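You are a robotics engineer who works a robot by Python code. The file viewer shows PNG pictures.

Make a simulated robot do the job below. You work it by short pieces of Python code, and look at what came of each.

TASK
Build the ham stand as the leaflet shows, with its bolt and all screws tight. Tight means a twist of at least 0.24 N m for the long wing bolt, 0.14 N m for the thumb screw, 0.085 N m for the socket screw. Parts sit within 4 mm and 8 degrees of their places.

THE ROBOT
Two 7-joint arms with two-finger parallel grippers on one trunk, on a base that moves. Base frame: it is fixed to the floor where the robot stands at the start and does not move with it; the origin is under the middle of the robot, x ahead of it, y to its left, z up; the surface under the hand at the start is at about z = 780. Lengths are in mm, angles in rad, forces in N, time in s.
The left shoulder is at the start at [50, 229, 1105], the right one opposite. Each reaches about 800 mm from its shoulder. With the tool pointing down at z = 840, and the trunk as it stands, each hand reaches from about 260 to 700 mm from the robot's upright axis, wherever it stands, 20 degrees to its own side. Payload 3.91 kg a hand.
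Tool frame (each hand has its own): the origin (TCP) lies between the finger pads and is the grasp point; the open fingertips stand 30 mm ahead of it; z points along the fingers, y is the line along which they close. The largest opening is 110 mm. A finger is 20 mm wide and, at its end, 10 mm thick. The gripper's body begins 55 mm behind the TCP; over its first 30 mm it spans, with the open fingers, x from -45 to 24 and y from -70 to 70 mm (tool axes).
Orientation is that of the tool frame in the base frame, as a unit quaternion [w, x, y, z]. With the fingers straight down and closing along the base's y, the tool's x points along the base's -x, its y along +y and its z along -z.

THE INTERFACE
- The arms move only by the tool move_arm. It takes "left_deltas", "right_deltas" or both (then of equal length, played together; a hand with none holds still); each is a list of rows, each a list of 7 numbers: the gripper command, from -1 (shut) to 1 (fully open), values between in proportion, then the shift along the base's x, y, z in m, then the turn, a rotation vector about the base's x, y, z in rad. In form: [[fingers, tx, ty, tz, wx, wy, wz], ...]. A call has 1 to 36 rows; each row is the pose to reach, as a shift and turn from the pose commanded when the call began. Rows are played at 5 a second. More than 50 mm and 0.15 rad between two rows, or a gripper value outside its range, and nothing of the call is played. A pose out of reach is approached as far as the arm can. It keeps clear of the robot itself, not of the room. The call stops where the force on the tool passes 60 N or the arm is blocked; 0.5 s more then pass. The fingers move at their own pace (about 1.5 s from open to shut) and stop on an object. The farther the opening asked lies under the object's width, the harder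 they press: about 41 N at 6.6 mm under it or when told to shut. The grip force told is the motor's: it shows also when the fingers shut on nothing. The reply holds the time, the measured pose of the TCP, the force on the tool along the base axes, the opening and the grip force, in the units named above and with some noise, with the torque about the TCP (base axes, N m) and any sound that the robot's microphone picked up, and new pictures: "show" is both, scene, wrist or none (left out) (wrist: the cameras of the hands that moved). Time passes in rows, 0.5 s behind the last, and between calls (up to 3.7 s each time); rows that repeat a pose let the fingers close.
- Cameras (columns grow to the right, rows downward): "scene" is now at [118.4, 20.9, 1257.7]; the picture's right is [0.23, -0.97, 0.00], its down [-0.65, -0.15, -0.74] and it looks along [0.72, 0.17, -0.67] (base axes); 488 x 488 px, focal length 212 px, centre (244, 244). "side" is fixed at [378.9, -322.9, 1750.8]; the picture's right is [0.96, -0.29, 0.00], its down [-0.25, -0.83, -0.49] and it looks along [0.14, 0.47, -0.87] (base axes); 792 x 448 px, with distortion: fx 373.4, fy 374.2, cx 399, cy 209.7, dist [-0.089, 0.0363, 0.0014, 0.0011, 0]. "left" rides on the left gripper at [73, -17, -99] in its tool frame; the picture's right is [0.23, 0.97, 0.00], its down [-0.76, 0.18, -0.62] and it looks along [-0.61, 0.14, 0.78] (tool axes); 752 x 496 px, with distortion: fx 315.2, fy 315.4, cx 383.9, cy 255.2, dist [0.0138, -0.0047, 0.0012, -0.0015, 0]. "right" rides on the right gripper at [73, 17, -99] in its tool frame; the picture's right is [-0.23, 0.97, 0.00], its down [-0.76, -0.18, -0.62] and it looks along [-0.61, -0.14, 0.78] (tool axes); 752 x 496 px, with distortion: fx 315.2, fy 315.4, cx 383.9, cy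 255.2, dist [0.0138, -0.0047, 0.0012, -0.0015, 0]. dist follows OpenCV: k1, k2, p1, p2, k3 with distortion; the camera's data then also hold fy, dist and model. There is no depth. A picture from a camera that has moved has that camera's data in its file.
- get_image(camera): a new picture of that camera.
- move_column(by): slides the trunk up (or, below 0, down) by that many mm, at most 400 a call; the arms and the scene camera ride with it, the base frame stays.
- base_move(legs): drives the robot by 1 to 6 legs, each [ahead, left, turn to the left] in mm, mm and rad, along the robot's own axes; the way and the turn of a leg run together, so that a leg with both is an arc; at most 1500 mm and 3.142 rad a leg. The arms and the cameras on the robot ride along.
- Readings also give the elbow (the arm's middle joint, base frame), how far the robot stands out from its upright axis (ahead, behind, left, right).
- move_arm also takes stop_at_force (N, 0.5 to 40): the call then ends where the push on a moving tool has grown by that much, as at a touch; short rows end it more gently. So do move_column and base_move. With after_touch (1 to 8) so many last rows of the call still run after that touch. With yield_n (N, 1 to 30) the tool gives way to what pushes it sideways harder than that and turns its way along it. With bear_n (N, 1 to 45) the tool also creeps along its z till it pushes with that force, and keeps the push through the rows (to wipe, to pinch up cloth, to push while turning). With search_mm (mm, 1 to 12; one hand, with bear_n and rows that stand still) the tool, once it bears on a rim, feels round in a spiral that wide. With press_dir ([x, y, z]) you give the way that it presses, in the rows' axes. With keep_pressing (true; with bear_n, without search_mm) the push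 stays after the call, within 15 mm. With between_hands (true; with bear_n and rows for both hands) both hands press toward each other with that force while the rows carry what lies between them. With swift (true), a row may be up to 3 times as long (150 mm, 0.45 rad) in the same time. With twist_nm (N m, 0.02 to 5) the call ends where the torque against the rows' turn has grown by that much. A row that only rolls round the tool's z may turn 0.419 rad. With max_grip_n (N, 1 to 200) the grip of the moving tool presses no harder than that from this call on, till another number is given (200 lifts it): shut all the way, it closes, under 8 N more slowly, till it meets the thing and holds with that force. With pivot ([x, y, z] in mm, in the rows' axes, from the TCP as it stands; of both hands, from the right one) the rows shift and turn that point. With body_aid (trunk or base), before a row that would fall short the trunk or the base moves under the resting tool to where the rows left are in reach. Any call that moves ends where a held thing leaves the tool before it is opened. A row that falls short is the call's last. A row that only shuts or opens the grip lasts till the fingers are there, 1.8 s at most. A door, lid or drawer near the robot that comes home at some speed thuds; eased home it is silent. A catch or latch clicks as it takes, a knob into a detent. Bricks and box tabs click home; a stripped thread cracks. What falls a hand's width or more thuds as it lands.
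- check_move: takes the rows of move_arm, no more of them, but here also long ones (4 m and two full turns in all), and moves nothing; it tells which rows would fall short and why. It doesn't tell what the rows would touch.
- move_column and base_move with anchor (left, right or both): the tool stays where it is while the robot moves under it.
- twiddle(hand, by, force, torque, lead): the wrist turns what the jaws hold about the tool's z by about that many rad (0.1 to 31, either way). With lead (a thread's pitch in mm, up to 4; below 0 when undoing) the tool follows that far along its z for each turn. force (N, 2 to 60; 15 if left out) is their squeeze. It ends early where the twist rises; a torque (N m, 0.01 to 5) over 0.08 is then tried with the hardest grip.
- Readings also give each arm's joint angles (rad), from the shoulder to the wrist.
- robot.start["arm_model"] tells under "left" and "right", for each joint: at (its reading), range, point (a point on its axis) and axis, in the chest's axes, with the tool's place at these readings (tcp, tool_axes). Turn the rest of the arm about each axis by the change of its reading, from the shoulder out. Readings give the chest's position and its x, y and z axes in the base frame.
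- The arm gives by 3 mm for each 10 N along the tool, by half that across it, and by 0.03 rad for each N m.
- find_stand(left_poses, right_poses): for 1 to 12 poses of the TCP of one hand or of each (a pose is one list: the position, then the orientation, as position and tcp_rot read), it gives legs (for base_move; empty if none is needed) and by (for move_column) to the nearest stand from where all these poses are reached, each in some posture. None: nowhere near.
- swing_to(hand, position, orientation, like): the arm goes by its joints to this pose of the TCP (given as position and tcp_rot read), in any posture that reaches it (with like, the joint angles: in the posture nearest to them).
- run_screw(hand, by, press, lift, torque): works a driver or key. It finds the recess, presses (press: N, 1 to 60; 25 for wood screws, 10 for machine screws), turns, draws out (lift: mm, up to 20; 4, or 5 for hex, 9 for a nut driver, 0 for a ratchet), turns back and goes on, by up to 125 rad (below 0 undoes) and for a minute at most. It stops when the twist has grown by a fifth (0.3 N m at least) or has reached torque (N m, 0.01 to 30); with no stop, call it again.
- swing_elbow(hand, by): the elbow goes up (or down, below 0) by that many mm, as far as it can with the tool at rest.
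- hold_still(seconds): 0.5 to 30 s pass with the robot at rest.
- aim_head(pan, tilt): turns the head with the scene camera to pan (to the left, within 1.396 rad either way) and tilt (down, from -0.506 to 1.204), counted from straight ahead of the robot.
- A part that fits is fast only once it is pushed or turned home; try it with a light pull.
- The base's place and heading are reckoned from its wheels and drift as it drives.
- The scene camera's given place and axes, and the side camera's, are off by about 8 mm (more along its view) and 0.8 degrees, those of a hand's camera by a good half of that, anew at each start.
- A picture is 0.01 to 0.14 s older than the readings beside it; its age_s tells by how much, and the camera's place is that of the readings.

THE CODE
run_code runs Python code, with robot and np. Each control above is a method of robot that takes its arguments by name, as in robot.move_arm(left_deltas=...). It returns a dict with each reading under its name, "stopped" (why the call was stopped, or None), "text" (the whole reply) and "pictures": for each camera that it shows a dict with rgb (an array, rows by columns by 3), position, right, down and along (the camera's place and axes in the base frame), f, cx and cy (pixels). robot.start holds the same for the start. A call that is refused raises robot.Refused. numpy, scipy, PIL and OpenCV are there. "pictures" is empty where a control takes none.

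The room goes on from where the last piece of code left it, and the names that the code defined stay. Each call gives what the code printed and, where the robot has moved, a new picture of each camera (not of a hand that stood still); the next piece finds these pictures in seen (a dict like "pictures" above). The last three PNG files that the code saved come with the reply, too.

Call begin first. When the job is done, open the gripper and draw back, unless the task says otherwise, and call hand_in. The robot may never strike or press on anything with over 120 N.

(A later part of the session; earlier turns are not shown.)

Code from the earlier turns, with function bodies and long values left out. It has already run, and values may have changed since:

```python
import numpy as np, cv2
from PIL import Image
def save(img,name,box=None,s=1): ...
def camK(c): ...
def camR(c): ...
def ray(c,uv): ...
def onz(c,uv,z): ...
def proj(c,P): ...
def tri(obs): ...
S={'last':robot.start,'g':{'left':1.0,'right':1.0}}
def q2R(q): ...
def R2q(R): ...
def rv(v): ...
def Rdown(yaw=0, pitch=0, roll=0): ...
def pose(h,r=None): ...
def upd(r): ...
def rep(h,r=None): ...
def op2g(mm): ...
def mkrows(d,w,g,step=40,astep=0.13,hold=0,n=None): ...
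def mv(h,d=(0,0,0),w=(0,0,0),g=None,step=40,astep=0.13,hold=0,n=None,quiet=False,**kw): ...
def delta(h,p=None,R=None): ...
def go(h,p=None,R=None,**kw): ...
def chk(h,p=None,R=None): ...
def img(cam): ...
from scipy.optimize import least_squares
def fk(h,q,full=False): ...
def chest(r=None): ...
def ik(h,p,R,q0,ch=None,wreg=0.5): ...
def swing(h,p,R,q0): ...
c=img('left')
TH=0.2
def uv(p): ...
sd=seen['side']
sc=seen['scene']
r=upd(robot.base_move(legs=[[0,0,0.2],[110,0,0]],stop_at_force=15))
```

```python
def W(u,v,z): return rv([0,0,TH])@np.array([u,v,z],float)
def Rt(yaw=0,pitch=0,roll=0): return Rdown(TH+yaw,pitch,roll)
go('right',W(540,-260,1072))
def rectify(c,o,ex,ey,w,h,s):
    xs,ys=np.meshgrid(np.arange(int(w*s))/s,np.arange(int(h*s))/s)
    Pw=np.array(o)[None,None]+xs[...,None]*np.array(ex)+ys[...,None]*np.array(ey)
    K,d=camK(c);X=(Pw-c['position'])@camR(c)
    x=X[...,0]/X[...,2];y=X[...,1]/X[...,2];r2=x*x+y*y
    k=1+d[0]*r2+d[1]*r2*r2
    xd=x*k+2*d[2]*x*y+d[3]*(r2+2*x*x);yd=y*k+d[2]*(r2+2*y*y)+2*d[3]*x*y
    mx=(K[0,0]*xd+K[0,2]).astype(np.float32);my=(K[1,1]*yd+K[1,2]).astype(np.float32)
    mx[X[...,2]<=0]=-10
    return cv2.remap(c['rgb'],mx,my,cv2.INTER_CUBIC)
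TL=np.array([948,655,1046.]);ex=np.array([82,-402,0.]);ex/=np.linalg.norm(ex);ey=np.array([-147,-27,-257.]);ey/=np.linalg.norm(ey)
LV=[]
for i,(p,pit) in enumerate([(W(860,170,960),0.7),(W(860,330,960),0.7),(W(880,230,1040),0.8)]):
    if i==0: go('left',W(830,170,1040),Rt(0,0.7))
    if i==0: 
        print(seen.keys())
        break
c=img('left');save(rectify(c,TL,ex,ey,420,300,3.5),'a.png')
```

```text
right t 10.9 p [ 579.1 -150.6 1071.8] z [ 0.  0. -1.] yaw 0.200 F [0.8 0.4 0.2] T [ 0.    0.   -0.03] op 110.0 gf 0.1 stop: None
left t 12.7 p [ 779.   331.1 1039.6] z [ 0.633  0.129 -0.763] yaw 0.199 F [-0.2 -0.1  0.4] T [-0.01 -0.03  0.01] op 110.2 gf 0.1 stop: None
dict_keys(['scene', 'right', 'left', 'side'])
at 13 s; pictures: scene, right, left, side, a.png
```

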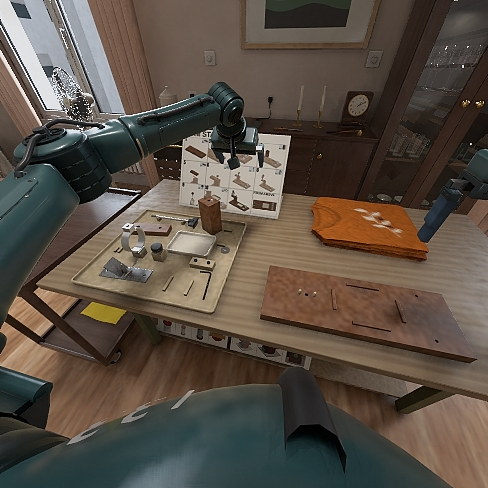

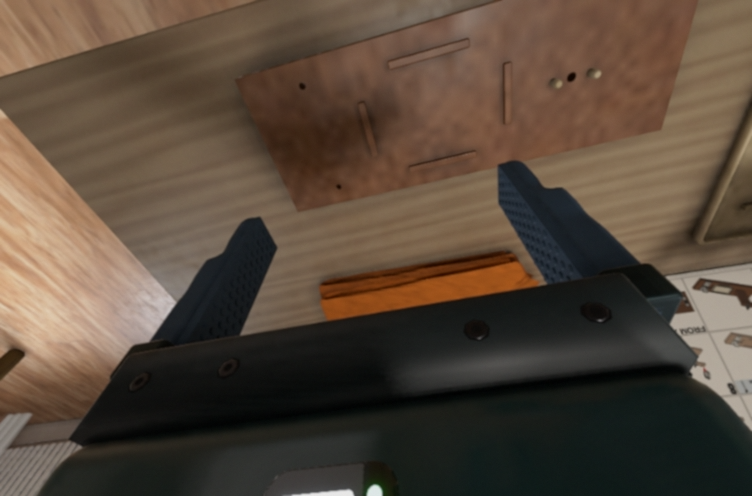

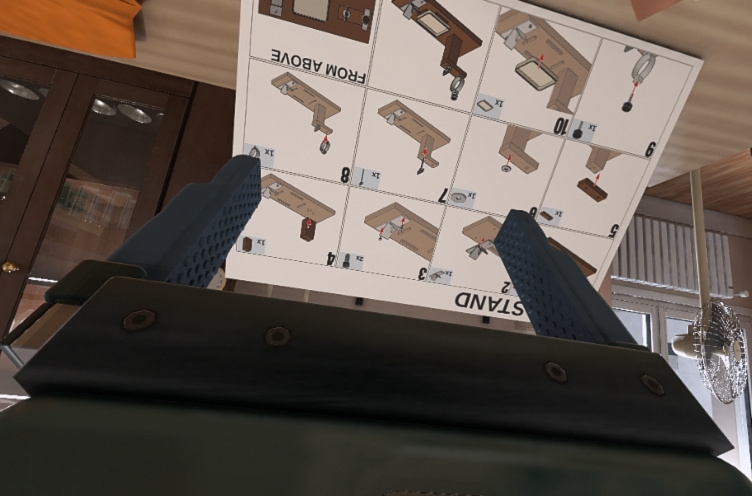

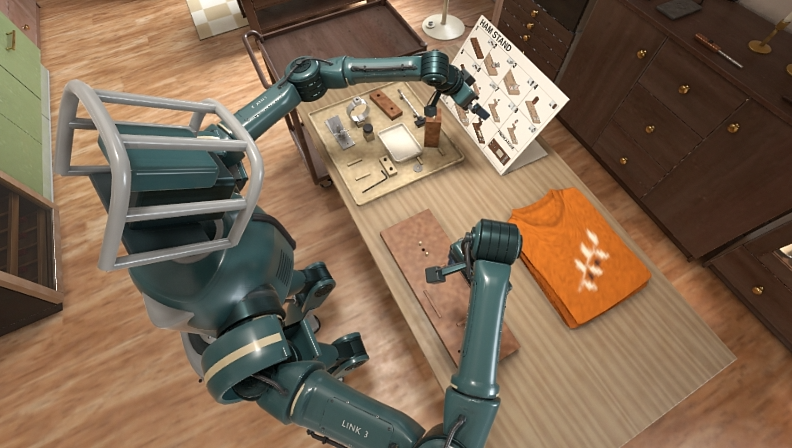

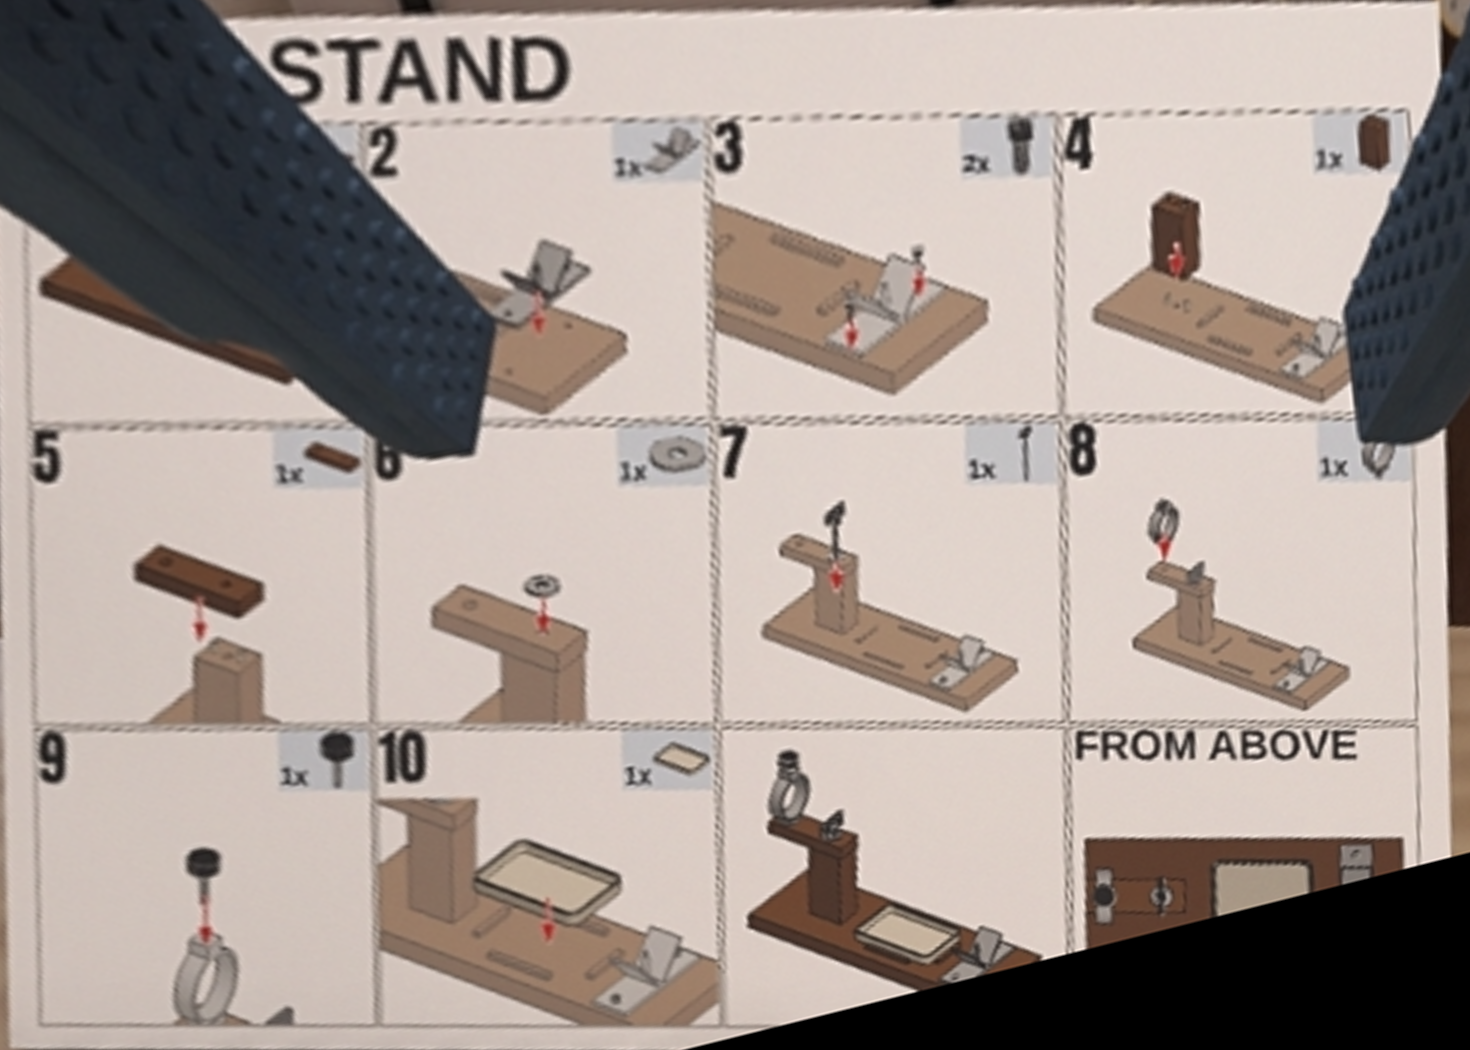

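```python
go('left',W(820,80,1040),Rt(0,0.7))
go('left',W(840,80,900),Rt(0,0.7))
c=img('left');save(rectify(c,TL+200*ex+110*ey,ex,ey,220,200,6),'a.png')
```

```text
left t 13.8 p [ 788.9  241.4 1041. ] z [ 0.632  0.132 -0.763] yaw 0.202 F [0.1 0.8 0.1] T [ 0.   -0.03  0.  ] op 110.2 gf 0.1 stop: None
left t 15.4 p [808.3 244.7 898.5] z [ 0.628  0.125 -0.768] yaw 0.198 F [ 0.4 -0.1  0.2] T [ 0.   -0.01 -0.01] op 110.2 gf 0.1 stop: None
at 15 s; pictures: scene, left, side, a.png
```

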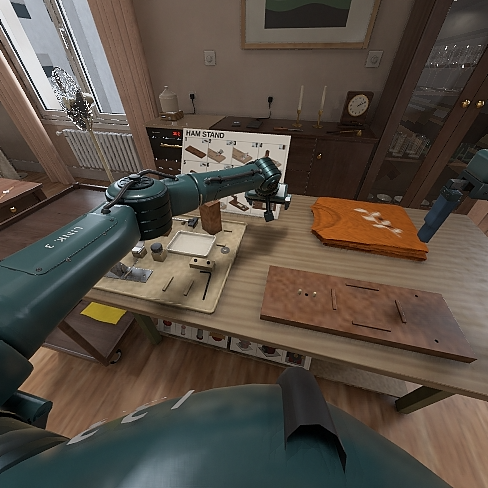

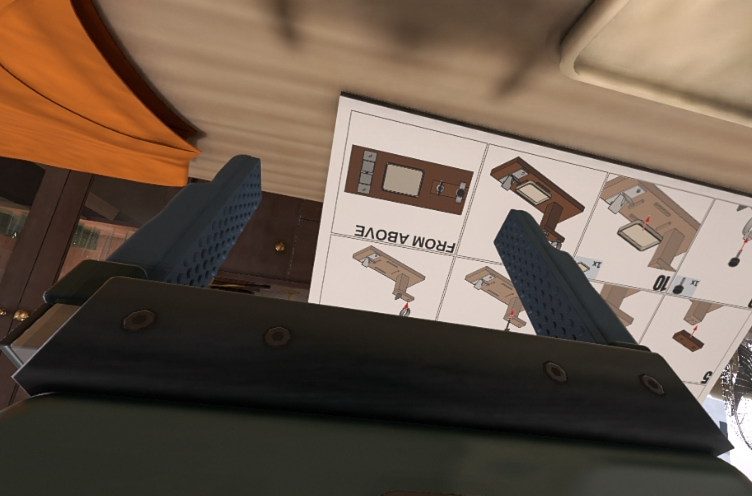

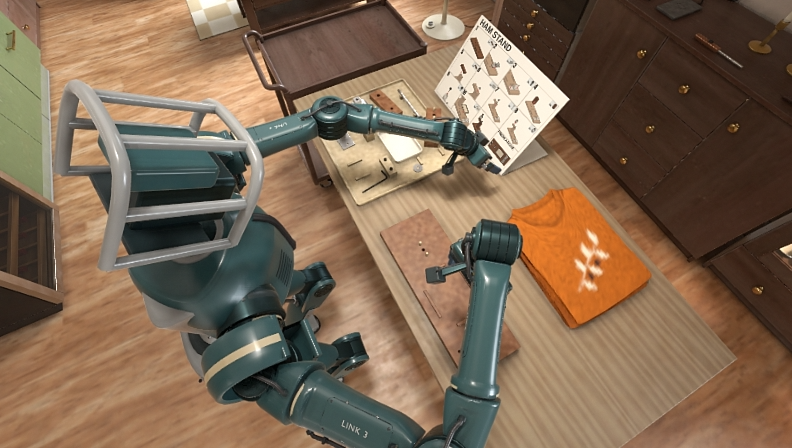

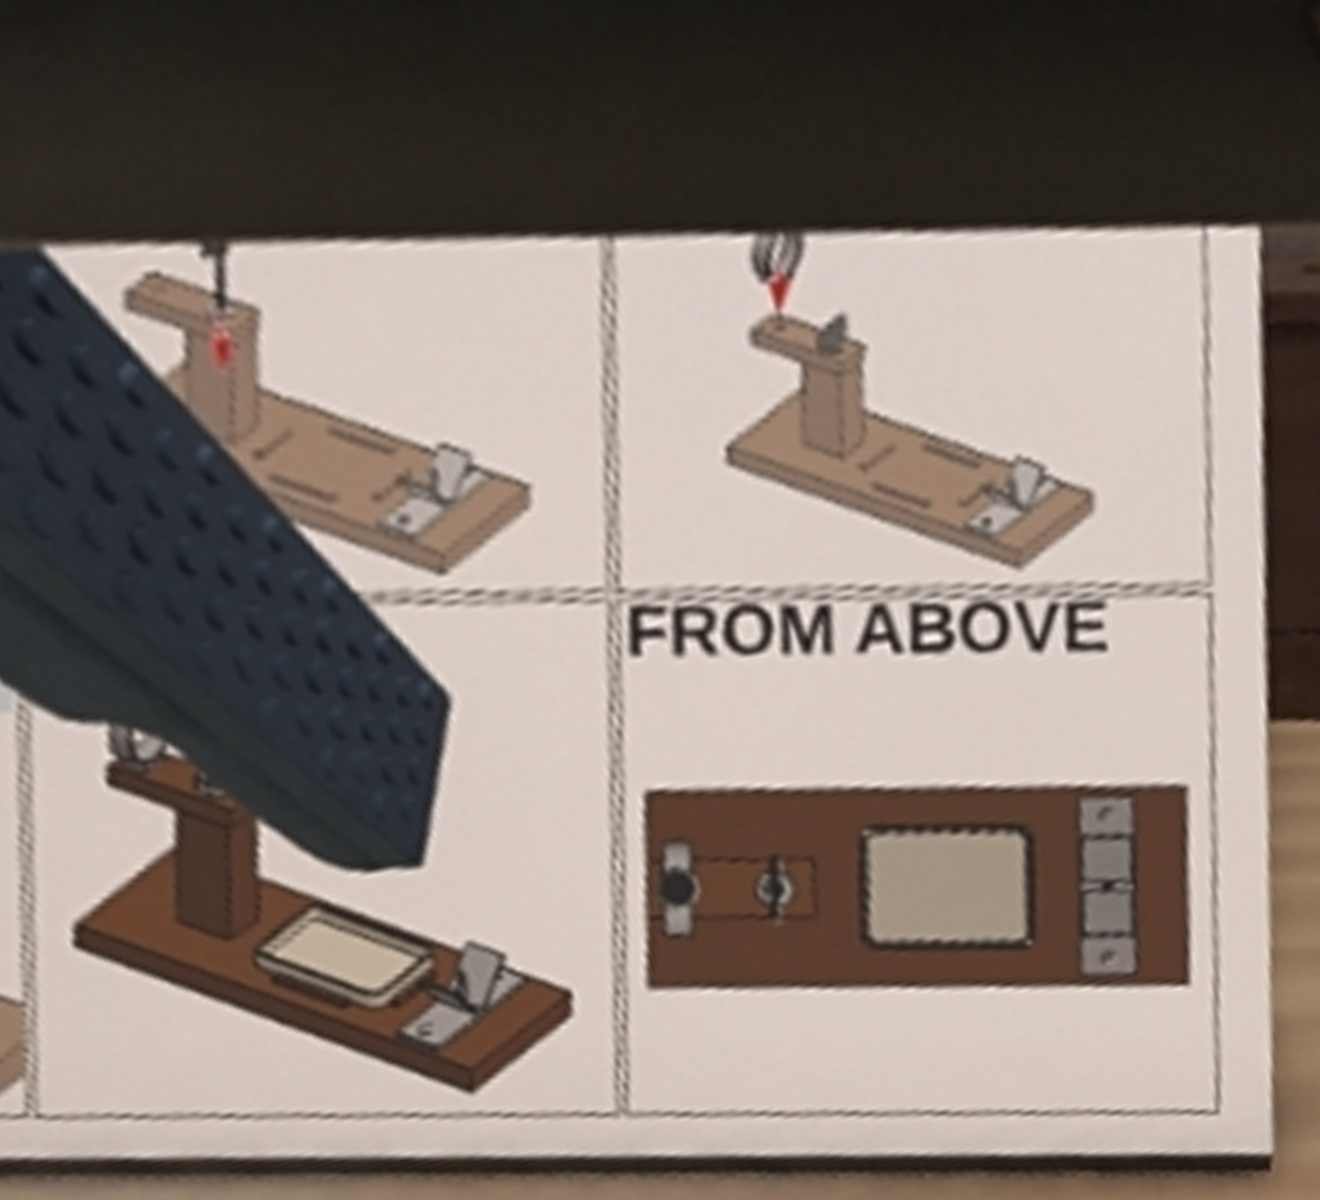

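```python
go('left',W(800,80,1040),Rt(0,0.6))
VL=[]
def shot(h,lst=None):
    r=upd(robot.hold_still(seconds=0.5))
    c=dict(img(h)); c['tool']=pose(h); c['h']=h
    if lst is not None: lst.append(c)
    return c
for (u,v,z,yaw,pit) in [(640,330,1020,0,-0.15),(620,220,980,0,-0.15),(560,420,980,0,-0.15),(700,400,990,0,0.0)]:
    go('left',W(u,v,z),Rt(yaw,pit)); shot('left',VL); print(S['last']['left_joint angles'])
save(VL[0]['rgb'][:330][::-1,::-1].copy(),'a.png',None,2)
save(VL[1]['rgb'][:330][::-1,::-1].copy(),'b.png',None,2)
save(VL[2]['rgb'][:330][::-1,::-1].copy(),'c.png',None,2)
```

```text
left t 16.7 p [ 767.4  237.4 1041.7] z [ 0.557  0.111 -0.823] yaw 0.197 F [0.1 0.4 0. ] T [ 0.04  0.01 -0.03] op 110.2 gf 0.0 stop: None
left t 18.7 p [ 562.3  451.7 1020.9] z [-0.143 -0.035 -0.989] yaw 0.209 F [0.3 0.4 0.2] T [-0.04 -0.02 -0.02] op 110.2 gf 0.0 stop: None
[1.77, 0.773, -1.552, 1.171, 1.702, -1.911, 0.431]
left t 20.2 p [566.3 337.7 979.9] z [-0.151 -0.031 -0.988] yaw 0.195 F [-0.3  0.  -1.3] T [-0.01  0.01  0.02] op 110.2 gf 0.2 stop: None
[1.696, 0.661, -1.545, 1.372, 1.756, -1.806, 0.737]
left t 22.3 p [462.7 525.4 981.8] z [-0.139 -0.032 -0.99 ] yaw 0.197 F [ 0.1 -0.2 -0.3] T [0.   0.02 0.01] op 110.2 gf 0.1 stop: None
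[1.7, 1.159, -1.525, 1.496, 1.663, -1.876, 0.351]
left t 24.0 p [606.6 529.1 987.7] z [-0.002 -0.    -1.   ] yaw 0.204 F [-0.7 -0.4 -0.4] T [-0.02  0.    0.  ] op 110.2 gf 0.0 stop: None
[1.682, 0.724, -1.506, 0.855, 1.543, -1.731, 0.138]
at 24 s; pictures: scene, left, side, a.png, b.png, c.png
```

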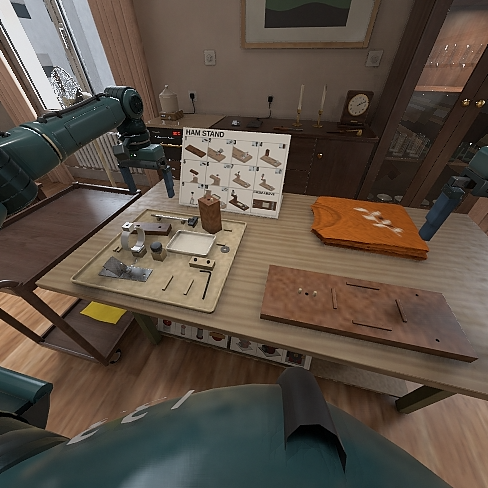

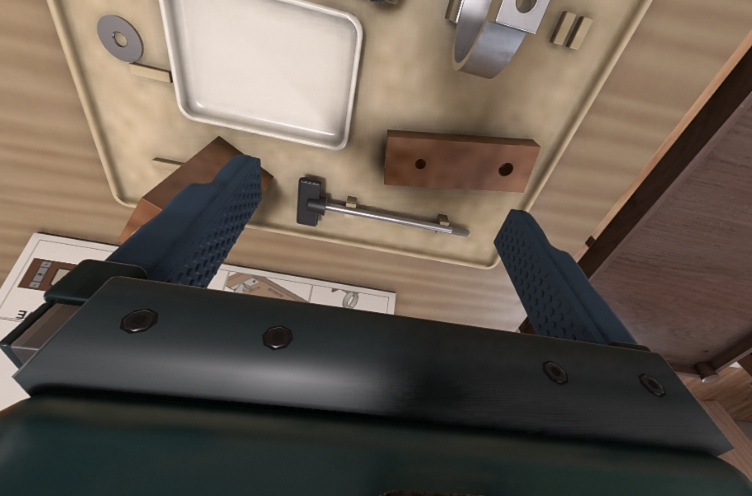

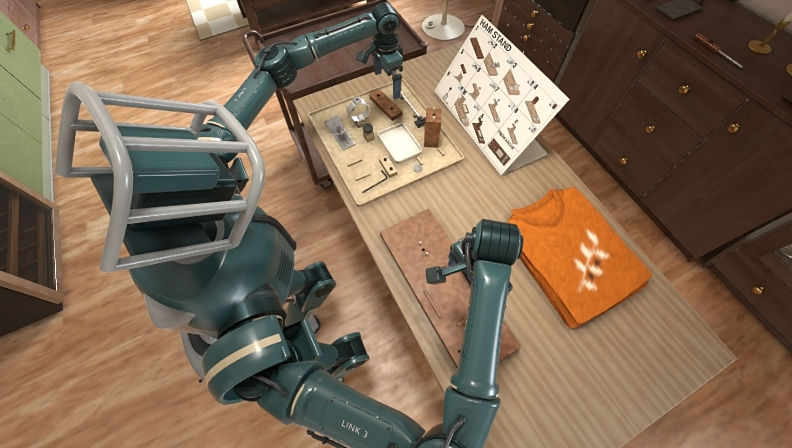

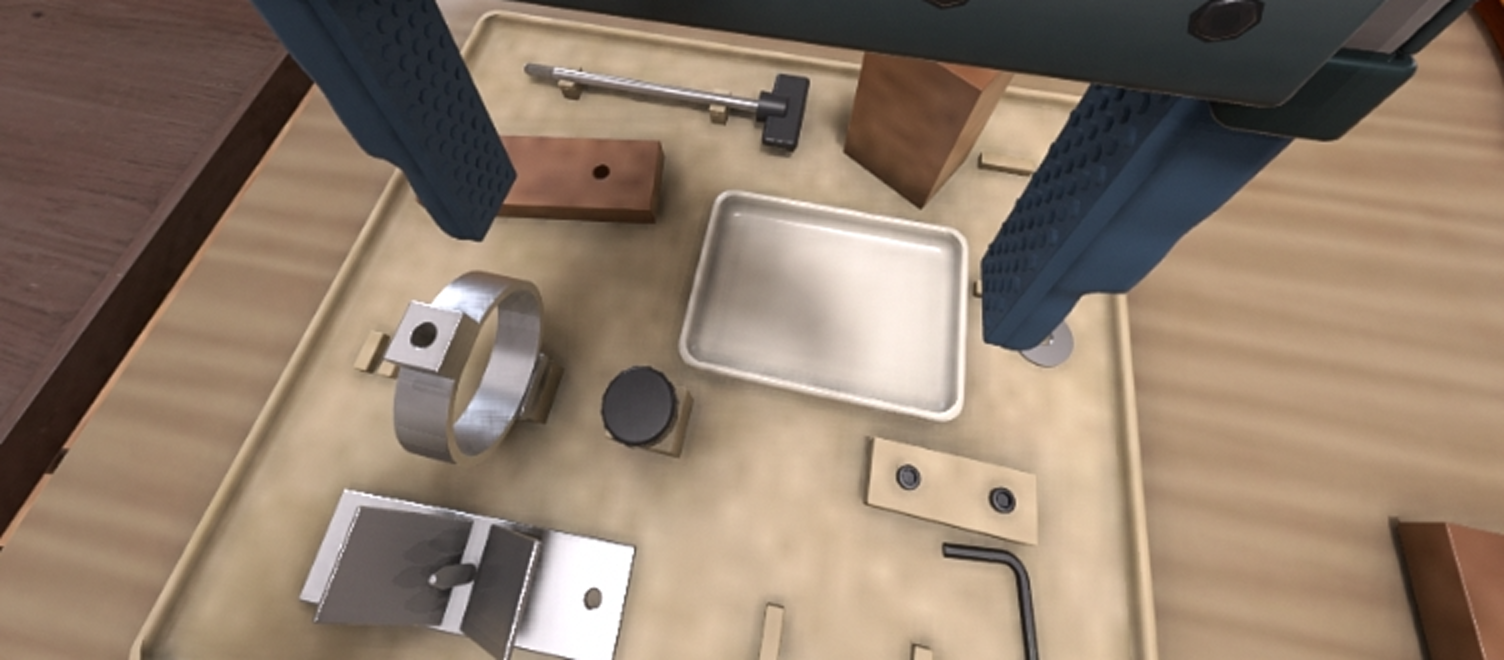

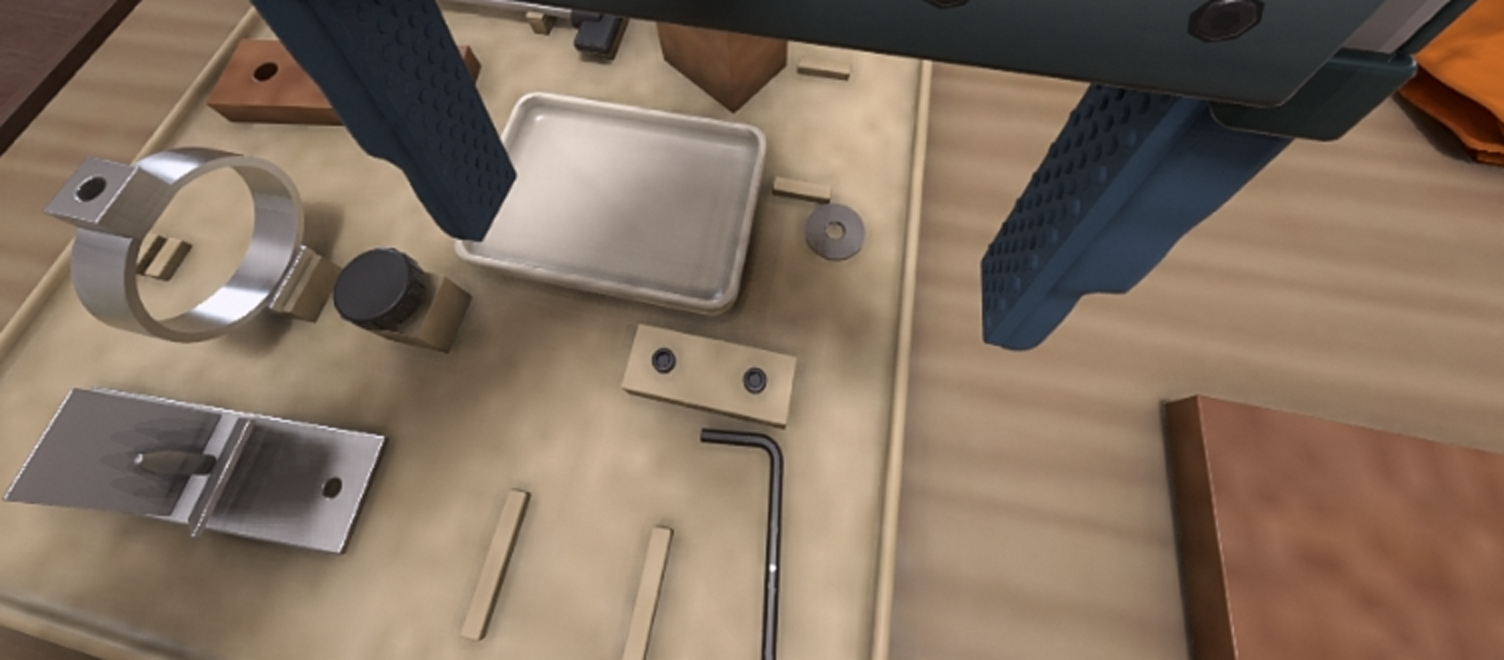

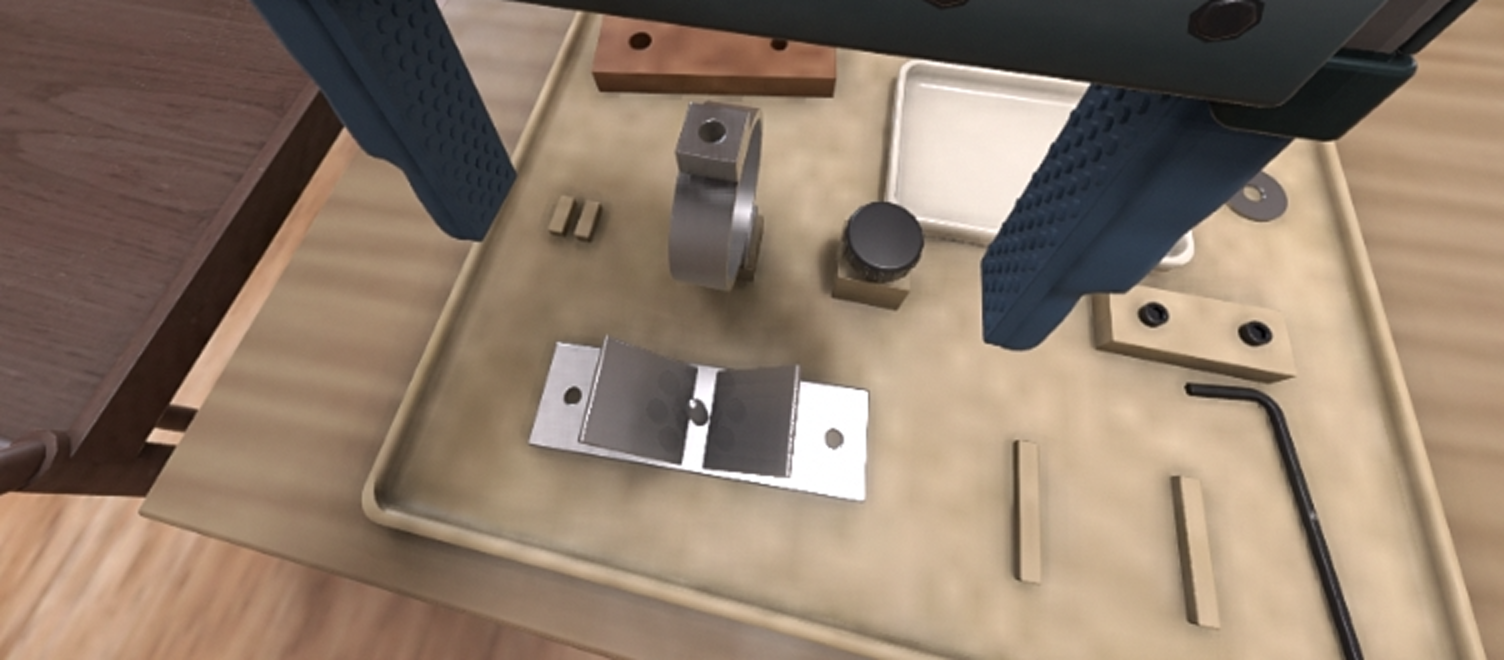

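```python
for (u,v,z,yaw,pit) in [(600,300,990,0.8,-0.05),(600,280,980,1.6,0.0),(620,300,990,2.3,0.0),(580,260,970,0.7,0.15),(600,340,990,-0.8,0.0),(620,300,975,-1.6,0.0),(640,300,1000,-2.2,0.0),(560,260,1040,-0.5,0.0)]:
    go('left',W(u,v,z),Rt(yaw,pit)); shot('left',VL); print(S['last']['left_joint angles'])
def sheet(lst,name,cols=2,s=1,h=330):
    ims=[cv2.resize(c['rgb'][:h],None,fx=s,fy=s,interpolation=cv2.INTER_CUBIC) for c in lst]
    while len(ims)%cols: ims.append(np.zeros_like(ims[0]))
    Image.fromarray(np.vstack([np.hstack(ims[i:i+cols]) for i in range(0,len(ims),cols)])).save(name)
sheet(VL[0:4],'a.png');sheet(VL[4:8],'b.png');sheet(VL[8:12],'c.png')
```

```text
left t 26.4 p [527.9 413.3 989.7] z [-0.029 -0.043 -0.999] yaw 0.999 F [-0.5 -1.   0.5] T [ 0.03 -0.01 -0.02] op 110.2 gf 0.0 stop: None
[1.688, 0.939, -1.489, 1.56, 1.691, -1.752, 1.442]
left t 28.8 p [534.3 391.7 979.5] z [-0.004 -0.002 -1.   ] yaw 1.805 F [ 0.2 -0.2  0.5] T [-0.02 -0.02 -0.01] op 110.2 gf 0.1 stop: None
[1.737, 0.906, -1.574, 1.611, 1.684, -1.695, 2.316]
left t 30.9 p [548.7 417.8 991.1] z [-0.002  0.001 -1.   ] yaw 2.501 F [ 0.3 -0.1  0. ] T [0.   0.02 0.  ] op 110.2 gf 0.0 stop: None
[1.744, 0.89, -1.56, 1.496, 1.667, -1.726, 2.913]
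left t 34.3 p [515.6 370.1 969.9] z [ 0.092  0.113 -0.989] yaw 0.898 F [-0.5  0.4 -0.4] T [ 0.   -0.01 -0.02] op 110.2 gf 0.1 stop: None
[1.733, 0.934, -1.588, 1.831, 1.546, -1.658, 1.593]
left t 37.7 p [520.1 452.7 989.5] z [ 0.001  0.002 -1.   ] yaw -0.603 F [ 0.   0.  -1.2] T [ 0.04 -0.02  0.02] op 110.2 gf 0.0 stop: None
[1.758, 1.011, -1.566, 1.559, 1.667, -1.733, -0.241]
left t 39.9 p [549.3 416.4 977.6] z [ 0.    -0.003 -1.   ] yaw -1.405 F [-0.2  0.7  0. ] T [-0.01  0.   -0.03] op 110.2 gf 0.0 stop: None
[1.691, 0.892, -1.538, 1.506, 1.639, -1.705, -0.981]
left t 41.9 p [567.2 421.2 996.3] z [ 0.003  0.002 -1.   ] yaw -2.001 F [-0.1 -0.7  0.1] T [-0.01 -0.03  0.02] op 110.2 gf 0.1 stop: None
[1.73, 0.833, -1.529, 1.389, 1.648, -1.747, -1.63]
left t 45.6 p [ 497.1  369.5 1041.3] z [-0.006  0.003 -1.   ] yaw -0.299 F [0.  0.  0.4] T [ 0.01  0.02 -0.01] op 110.2 gf 0.1 stop: None
[1.843, 0.929, -1.508, 1.733, 1.784, -1.827, 0.339]
at 46 s; pictures: scene, left, side, a.png, b.png, c.png
```

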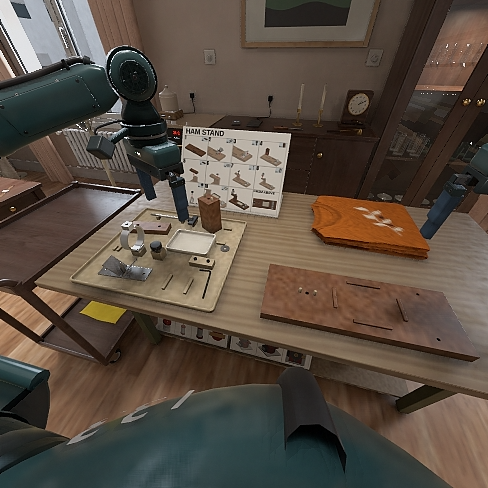

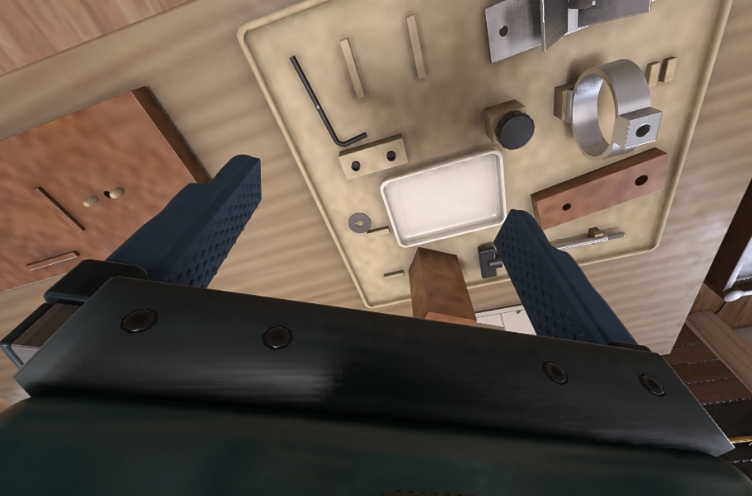

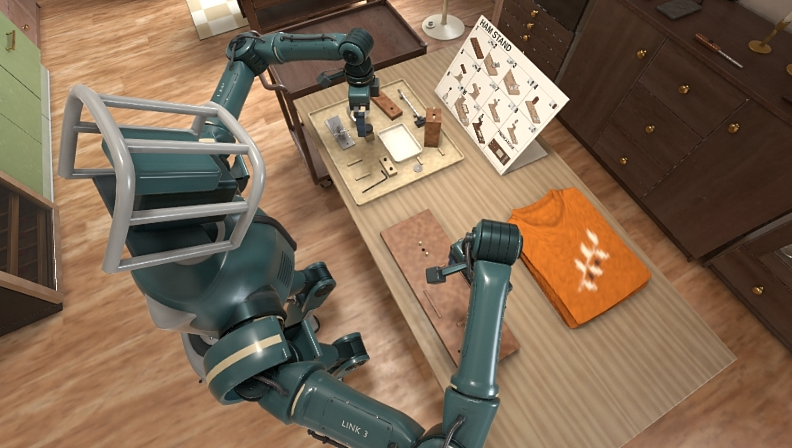

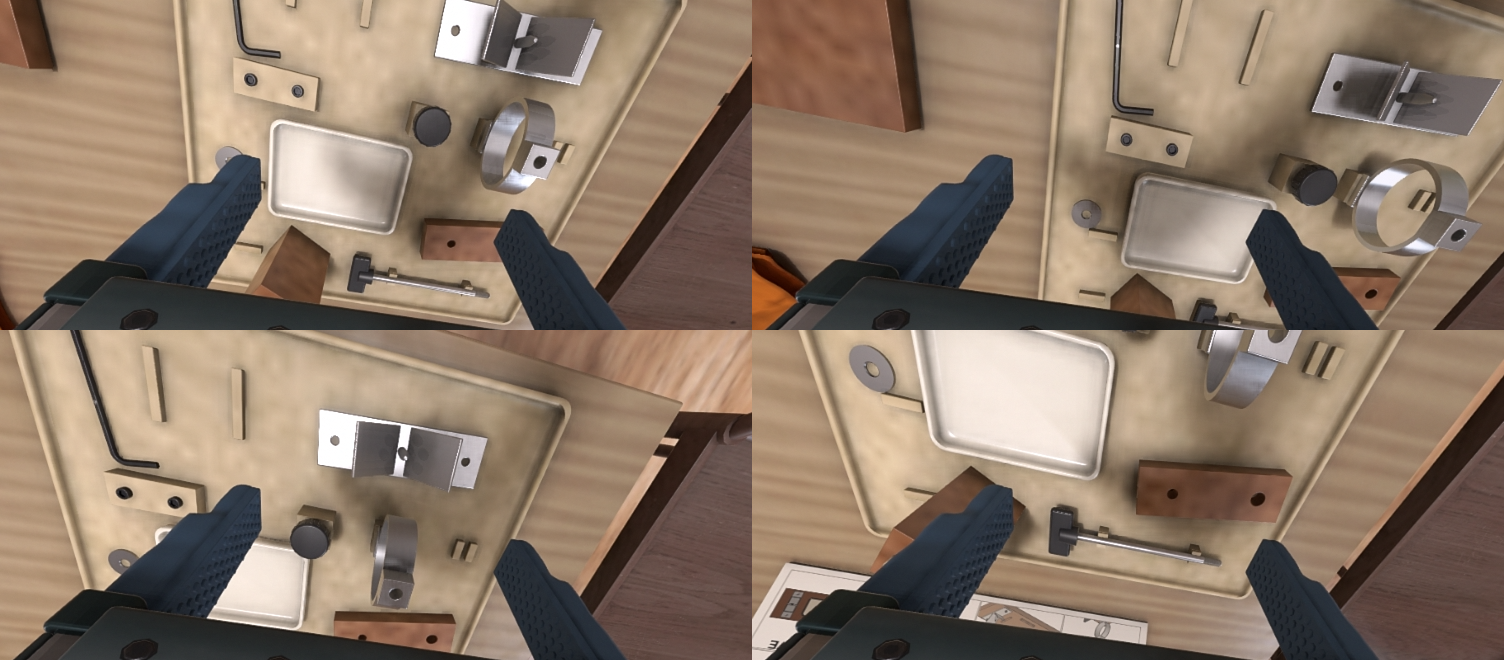

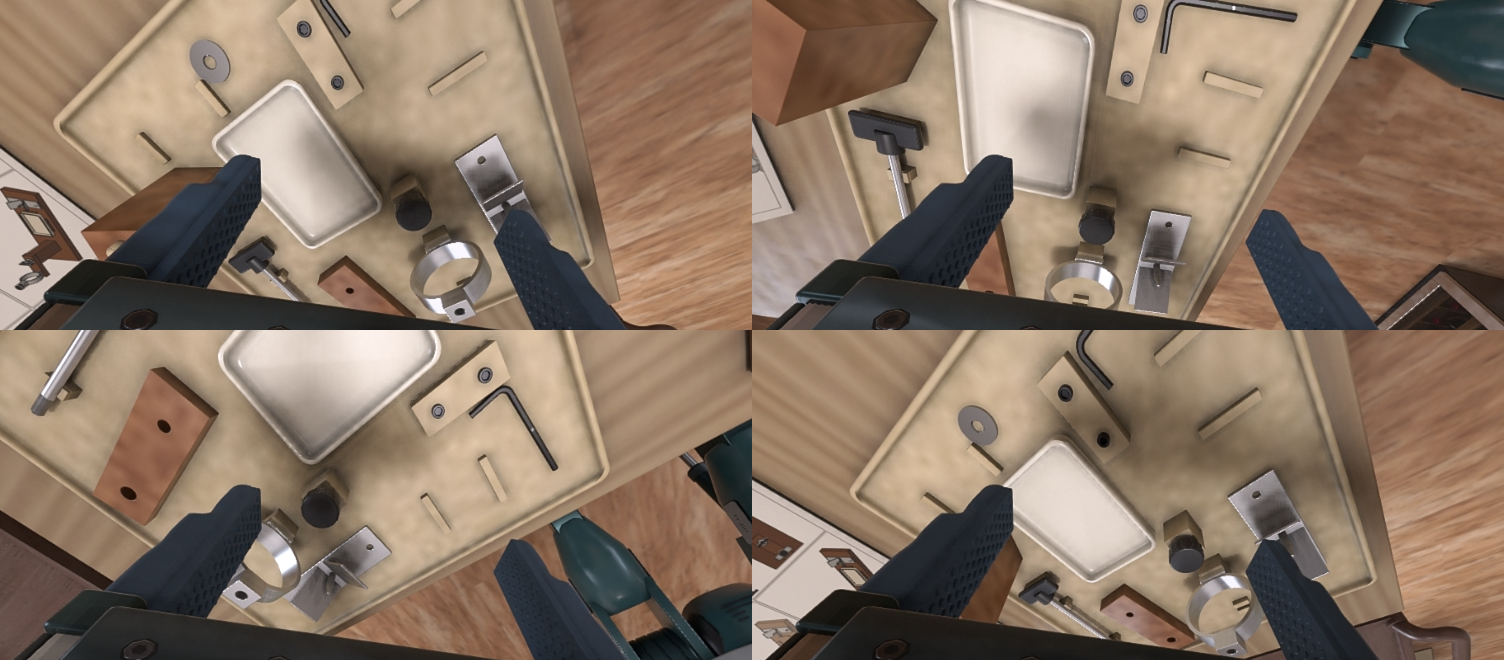

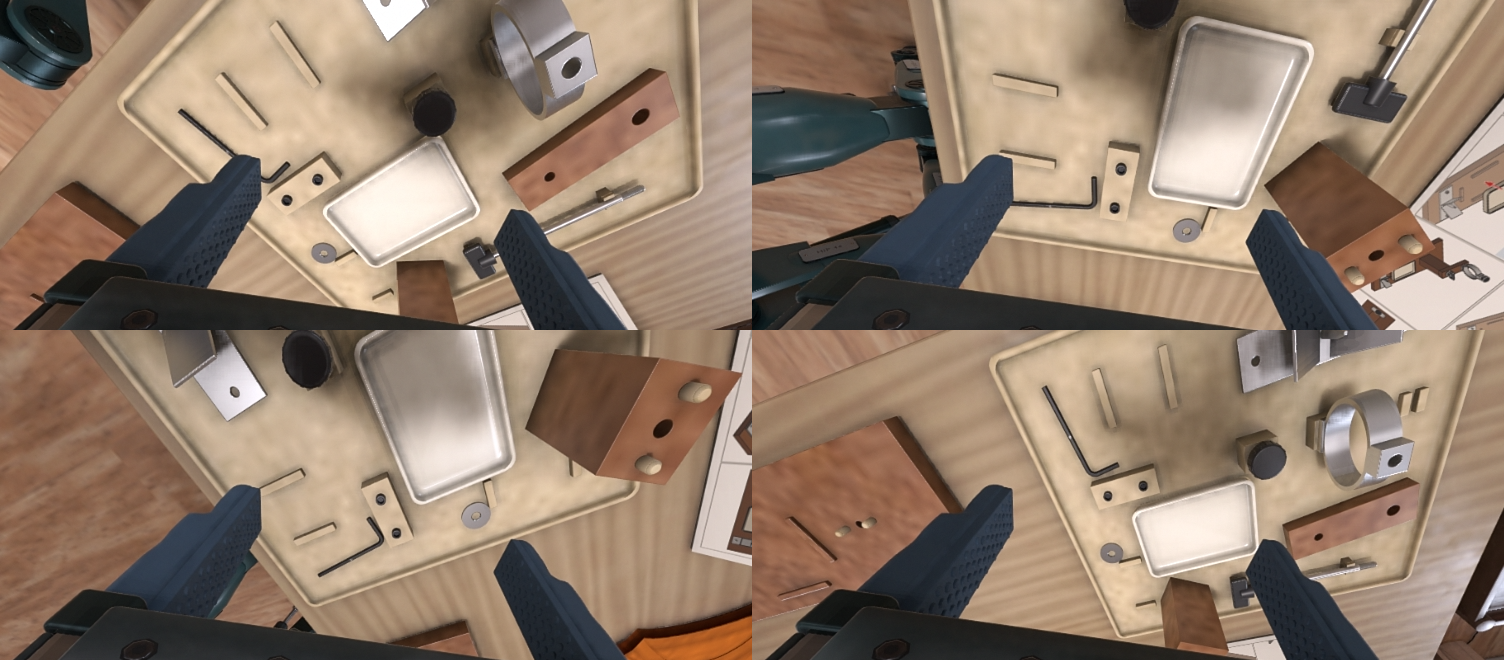

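```python
OB={0:dict(s1=(250.5,79),s2=(297.5,91),pA=(455,30.5),ring=(540,162),aS=(451,243.5)),
1:dict(s1=(374.5,139.5),s2=(419.5,149.5),w=(334,214),pA=(585.5,86),ring=(706.5,235),aB=(619,293.5)),
2:dict(s1=(124,163),s2=(175,172),pA=(334.5,110),pB=(465.5,132),ring=(395.5,264),aS=(362,307),aB=(431.5,309)),
3:dict(w=(121,39),aS=(420,164),aB=(505.5,169)),
4:dict(w=(209.5,61.5),s1=(303.5,29),s2=(337,82),pA=(481.5,160),aS=(349.5,290.5),ring=(459,311.5)),
5:dict(s1=(388,13.5),s2=(375,78),pA=(416,224.5)),
6:dict(s1=(485,44.5),s2=(437.5,81),aS=(164,96),aB=(128,163),pA=(369.5,217),ring=(241,264.5)),
7:dict(w=(226,95),s1=(313,63),s2=(351.5,109),pA=(504.5,164.5),aS=(377.5,284.5)),
8:dict(w=(323.5,253),s1=(286.5,200),s2=(317.5,179.5),aS=(549.5,176.5),aB=(640.5,117),ring=(571,67.5)),
9:dict(w=(434.5,230.5),s1=(362.5,208),s2=(369.5,168.5),post=(623.5,254.5)),
10:dict(w=(475.5,185),s1=(396,203),s2=(380.5,169),pA=(234.5,61.5),post=(662.5,98.5)),
11:dict(w=(359,222.5),s1=(355.5,166),s2=(391,156),pA=(503,31),aS=(566.5,207),aB=(641,180.5),ring=(642.5,131))}
del OB[2]['pB']
def corr(c,x):
    R=camR(c);d=dict(c);R2=R@rv(x[3:6]);d['position']=np.array(c['position'])+R@np.array(x[:3])
    d['right'],d['down'],d['along']=R2.T
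    if len(x)>6: d['f']=c['f']*(1+x[6]);d['fy']=c['fy']*(1+x[6])
    return d
def bundle(V,OB,nx=6,x0=None,verbose=True):
    names=sorted({n for o in OB.values() for n in o})
    X0=[tri([(V[i],o[n]) for i,o in OB.items() if n in o])[0] for n in names]
    def f(x):
        X=x[nx:].reshape(-1,3);res=[]
        for i,o in OB.items():
            if not o: continue
            c=corr(V[i],x[:nx]);ns=list(o)
            res.append((np.atleast_2d(proj(c,[X[names.index(n)] for n in ns]))-np.array([o[n] for n in ns])).ravel())
        return np.r_[np.concatenate(res),x[:3]/30,x[3:nx]/0.05]
    s=least_squares(f,np.r_[np.zeros(nx),np.ravel(X0)],loss='soft_l1',f_scale=0.5,x_scale=np.r_[[1,1,1],[.003]*(nx-3),np.ones(3*len(names))])
    cov=np.linalg.inv(s.jac.T@s.jac)*np.mean(s.fun**2)
    pts={n:s.x[nx:].reshape(-1,3)[k] for k,n in enumerate(names)}
    if verbose:
        print('rms',np.sqrt(np.mean(s.fun**2)),'max',np.abs(s.fun).max(),'x',s.x[:3],s.x[3:nx]*1000,'sd',np.sqrt(np.diag(cov))[:3],np.sqrt(np.diag(cov))[3:nx]*1000)
        for n in names: print(n,uv(pts[n]))
    return s.x[:nx],pts
xL,PT=bundle(VL,OB)
_=bundle(VL,OB,7)
```

```text
rms 0.6798503682556948 max 2.6535464876193373 x [-2.908  4.666  4.262] [ 5.887  0.025 13.87 ] sd [0.59  1.37  1.203] [2.831 1.806 1.801]
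aB [720.285 516.726 809.598]
aS [732.451 438.59  809.511]
pA [539.376 381.092 793.665]
post [794.132 264.552 901.623]
ring [614.821 443.356 902.68 ]
s1 [614.444 215.839 809.781]
s2 [614.481 255.37  809.214]
w [694.967 191.052 790.233]
rms 0.6630749385389565 max 2.222715892604583 x [-2.794  4.442  5.795] [ 4.649 -0.405 13.864 -6.963] sd [0.572 1.306 1.799] [2.913 1.773 1.722 6.045]
aB [720.268 516.771 810.164]
aS [732.402 438.566 809.943]
pA [539.385 381.089 793.84 ]
post [793.26  264.907 902.434]
ring [614.932 443.251 902.861]
s1 [614.385 215.933 810.153]
s2 [614.452 255.382 809.446]
w [695.033 191.026 790.308]
at 46 s; pictures: none, as the robot has not moved
```

```python
from scipy import ndimage as ndi
EU=rv([0,0,TH])[:,0];EV=rv([0,0,TH])[:,1]
def top(c,P,half=12,s=8):
    # top view around base-frame point P: up=+u, right=-v
    P=np.array(P,float)
    return rectify(c,P+half*EU+half*EV,-EV,-EU,2*half,2*half,s)
def top2P(P,half,s,xy): return np.array(P,float)+(half-xy[1]/s)*EU+(half-xy[0]/s)*EV
def circ(c,P,r0,r1,sign,srch=2.5,s=8,arc=None):
    half=r1+srch+3
    im=top(c,P,half,s).astype(float).mean(2);im=ndi.gaussian_filter(im,2)
    gy,gx=np.gradient(im);th=np.linspace(0,2*np.pi,72,endpoint=False);cs,sn=np.cos(th),np.sin(th)
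    def sc(x):
        px=(half+x[0]+x[2]*cs)*s;py=(half+x[1]+x[2]*sn)*s
        g=ndi.map_coordinates(gx,[py,px],order=1)*cs+ndi.map_coordinates(gy,[py,px],order=1)*sn
        g=g*sign if sign else np.abs(g)
        return -np.mean(np.sign(g)*np.sqrt(np.abs(g)+.05))
    best=min(((sc((a,b,r)),(a,b,r)) for a in np.arange(-srch,srch+.1,.5) for b in np.arange(-srch,srch+.1,.5) for r in np.arange(r0,r1+.01,.4)),key=lambda t:t[0])
    from scipy.optimize import minimize
    x0=np.array(best[1]);o=minimize(sc,x0,method='Nelder-Mead',options=dict(initial_simplex=np.vstack([x0,x0+.25*np.eye(3)]),xatol=.01,fatol=1e-4))
    return top2P(P,half,s,((half+o.x[0])*s,(half+o.x[1])*s)),o.x[2],-o.fun
SP=dict(aB=(4.5,7,1),aS=(3,5,1),pA=(2.5,4.5,1),post=(3,5,1),ring=(3,5,1),s1=(3.8,5.4,1),s2=(3.8,5.4,1),w=(11,16,1))
OB2={};tiles=[]
for i,o in OB.items():
    OB2[i]={};c=corr(VL[i],xL);row=[]
    for n in SP:
        if n in o:
            p,rr,q=circ(c,PT[n],*SP[n]);OB2[i][n]=tuple(proj(c,p))
            print(i,n,uv(p-PT[n])[:2].round(2),round(rr,2),round(q,2),end=' | ')
            t=top(c,p,16,4).copy();cv2.circle(t,(64,64),int(rr*4),(255,0,0),1);row.append(t)
        else: row.append(np.zeros((128,128,3),np.uint8))
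    print();tiles.append(np.vstack(row))
save(np.hstack(tiles),'a.png')
xL2,PT2=bundle(VL,OB2)
```

```text
0 aS [ 1.12 -0.16] 4.7 2.26 | 0 pA [ 0.73 -0.31] 3.94 4.12 | 0 ring [ 0.74 -0.27] 4.58 3.99 | 0 s1 [ 0.6  -0.38] 5.24 3.42 | 0 s2 [ 0.66 -0.35] 5.18 3.4 | 
1 aB [-0.48 -0.78] 6.32 2.33 | 1 pA [-0.72 -0.22] 3.78 3.06 | 1 ring [-0.78 -0.89] 4.38 3.24 | 1 s1 [-0.82 -0.45] 5.08 3.04 | 1 s2 [-0.73 -0.24] 5.2 3.05 | 1 w [-0.84 -0.27] 15.22 1.44 | 
2 aB [-0.23 -0.27] 6.36 2.43 | 2 aS [-1.27 -0.19] 4.16 1.9 | 2 pA [-0.06 -0.52] 3.92 3.64 | 2 ring [-0.59 -0.23] 4.38 2.47 | 2 s1 [-1.07  1.29] 5.16 2.88 | 2 s2 [-0.96  0.77] 5.06 2.88 | 
3 aB [-0.55 -0.08] 6.43 2.43 | 3 aS [-0.6  -0.21] 4.79 2.07 | 3 w [-0.35 -0.44] 15.63 2.13 | 
4 aS [ 0.33 -0.17] 4.65 2.43 | 4 pA [0.56 0.67] 3.8 3.05 | 4 ring [0.47 0.04] 4.36 3.25 | 4 s1 [0.47 0.71] 5.11 3.54 | 4 s2 [0.54 0.93] 5.11 3.32 | 4 w [0.62 0.96] 15.26 1.84 | 
5 pA [ 0.58 -0.75] 3.51 2.69 | 5 s1 [ 0.26 -0.16] 5.04 3.37 | 5 s2 [0.19 0.21] 5.14 3.22 | 
6 aB [ 0.14 -0.33] 6.33 2.7 | 6 aS [0.13 0.36] 4.77 2.97 | 6 pA [0.36 0.21] 3.71 2.73 | 6 ring [-0.25  0.13] 4.41 3.53 | 6 s1 [-0.81  0.35] 5.29 3.31 | 6 s2 [-0.97  0.71] 5.26 3.29 | 
7 aS [-0.93 -1.06] 4.66 2.43 | 7 pA [-0.33 -0.29] 3.73 2.73 | 7 s1 [ 0.03 -0.11] 5.32 3.0 | 7 s2 [-0.01  0.2 ] 5.47 2.21 | 7 w [0.49 0.13] 15.32 2.17 | 
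8 aB [1.41 1.62] 6.51 3.11 | 8 aS [1.14 1.34] 4.71 2.83 | 8 ring [0.65 0.51] 4.54 4.17 | 8 s1 [0.73 1.28] 5.55 2.99 | 8 s2 [0.81 0.79] 5.36 3.17 | 8 w [0.84 1.58] 15.39 1.99 | 
9 post [ 0.73 -0.87] 4.79 2.86 | 9 s1 [-0.39  0.03] 5.41 2.96 | 9 s2 [-0.5  -0.61] 5.39 3.25 | 9 w [-0.    0.13] 15.43 1.86 | 
10 pA [0.3  0.15] 3.91 4.03 | 10 post [-0.15  0.42] 4.91 3.22 | 10 s1 [0.09 0.53] 5.31 2.93 | 10 s2 [0.03 0.16] 5.37 2.92 | 10 w [1.02 0.32] 15.63 1.88 | 
11 aB [-0.32 -0.46] 6.42 2.77 | 11 aS [-0.6 -0.8] 4.73 2.51 | 11 pA [-0.36 -1.03] 3.77 3.07 | 11 ring [-0.93 -1.2 ] 4.47 3.78 | 11 s1 [-1.12 -0.89] 5.12 3.13 | 11 s2 [-0.83 -0.85] 5.26 2.92 | 11 w [-0.99 -0.48] 15.28 1.99 | 
rms 0.6680817036563752 max 2.366781109509361 x [-2.454  4.415  2.958] [ 3.008 -1.181 14.459] sd [0.602 1.357 1.268] [2.735 1.923 1.84 ]
aB [720.732 517.059 810.132]
aS [732.958 438.828 809.858]
pA [539.375 381.172 793.972]
post [793.841 265.201 903.386]
ring [614.815 443.622 903.256]
s1 [614.282 215.615 809.478]
s2 [614.265 255.438 809.793]
w [694.728 191.076 791.352]
at 46 s; pictures: a.png
```

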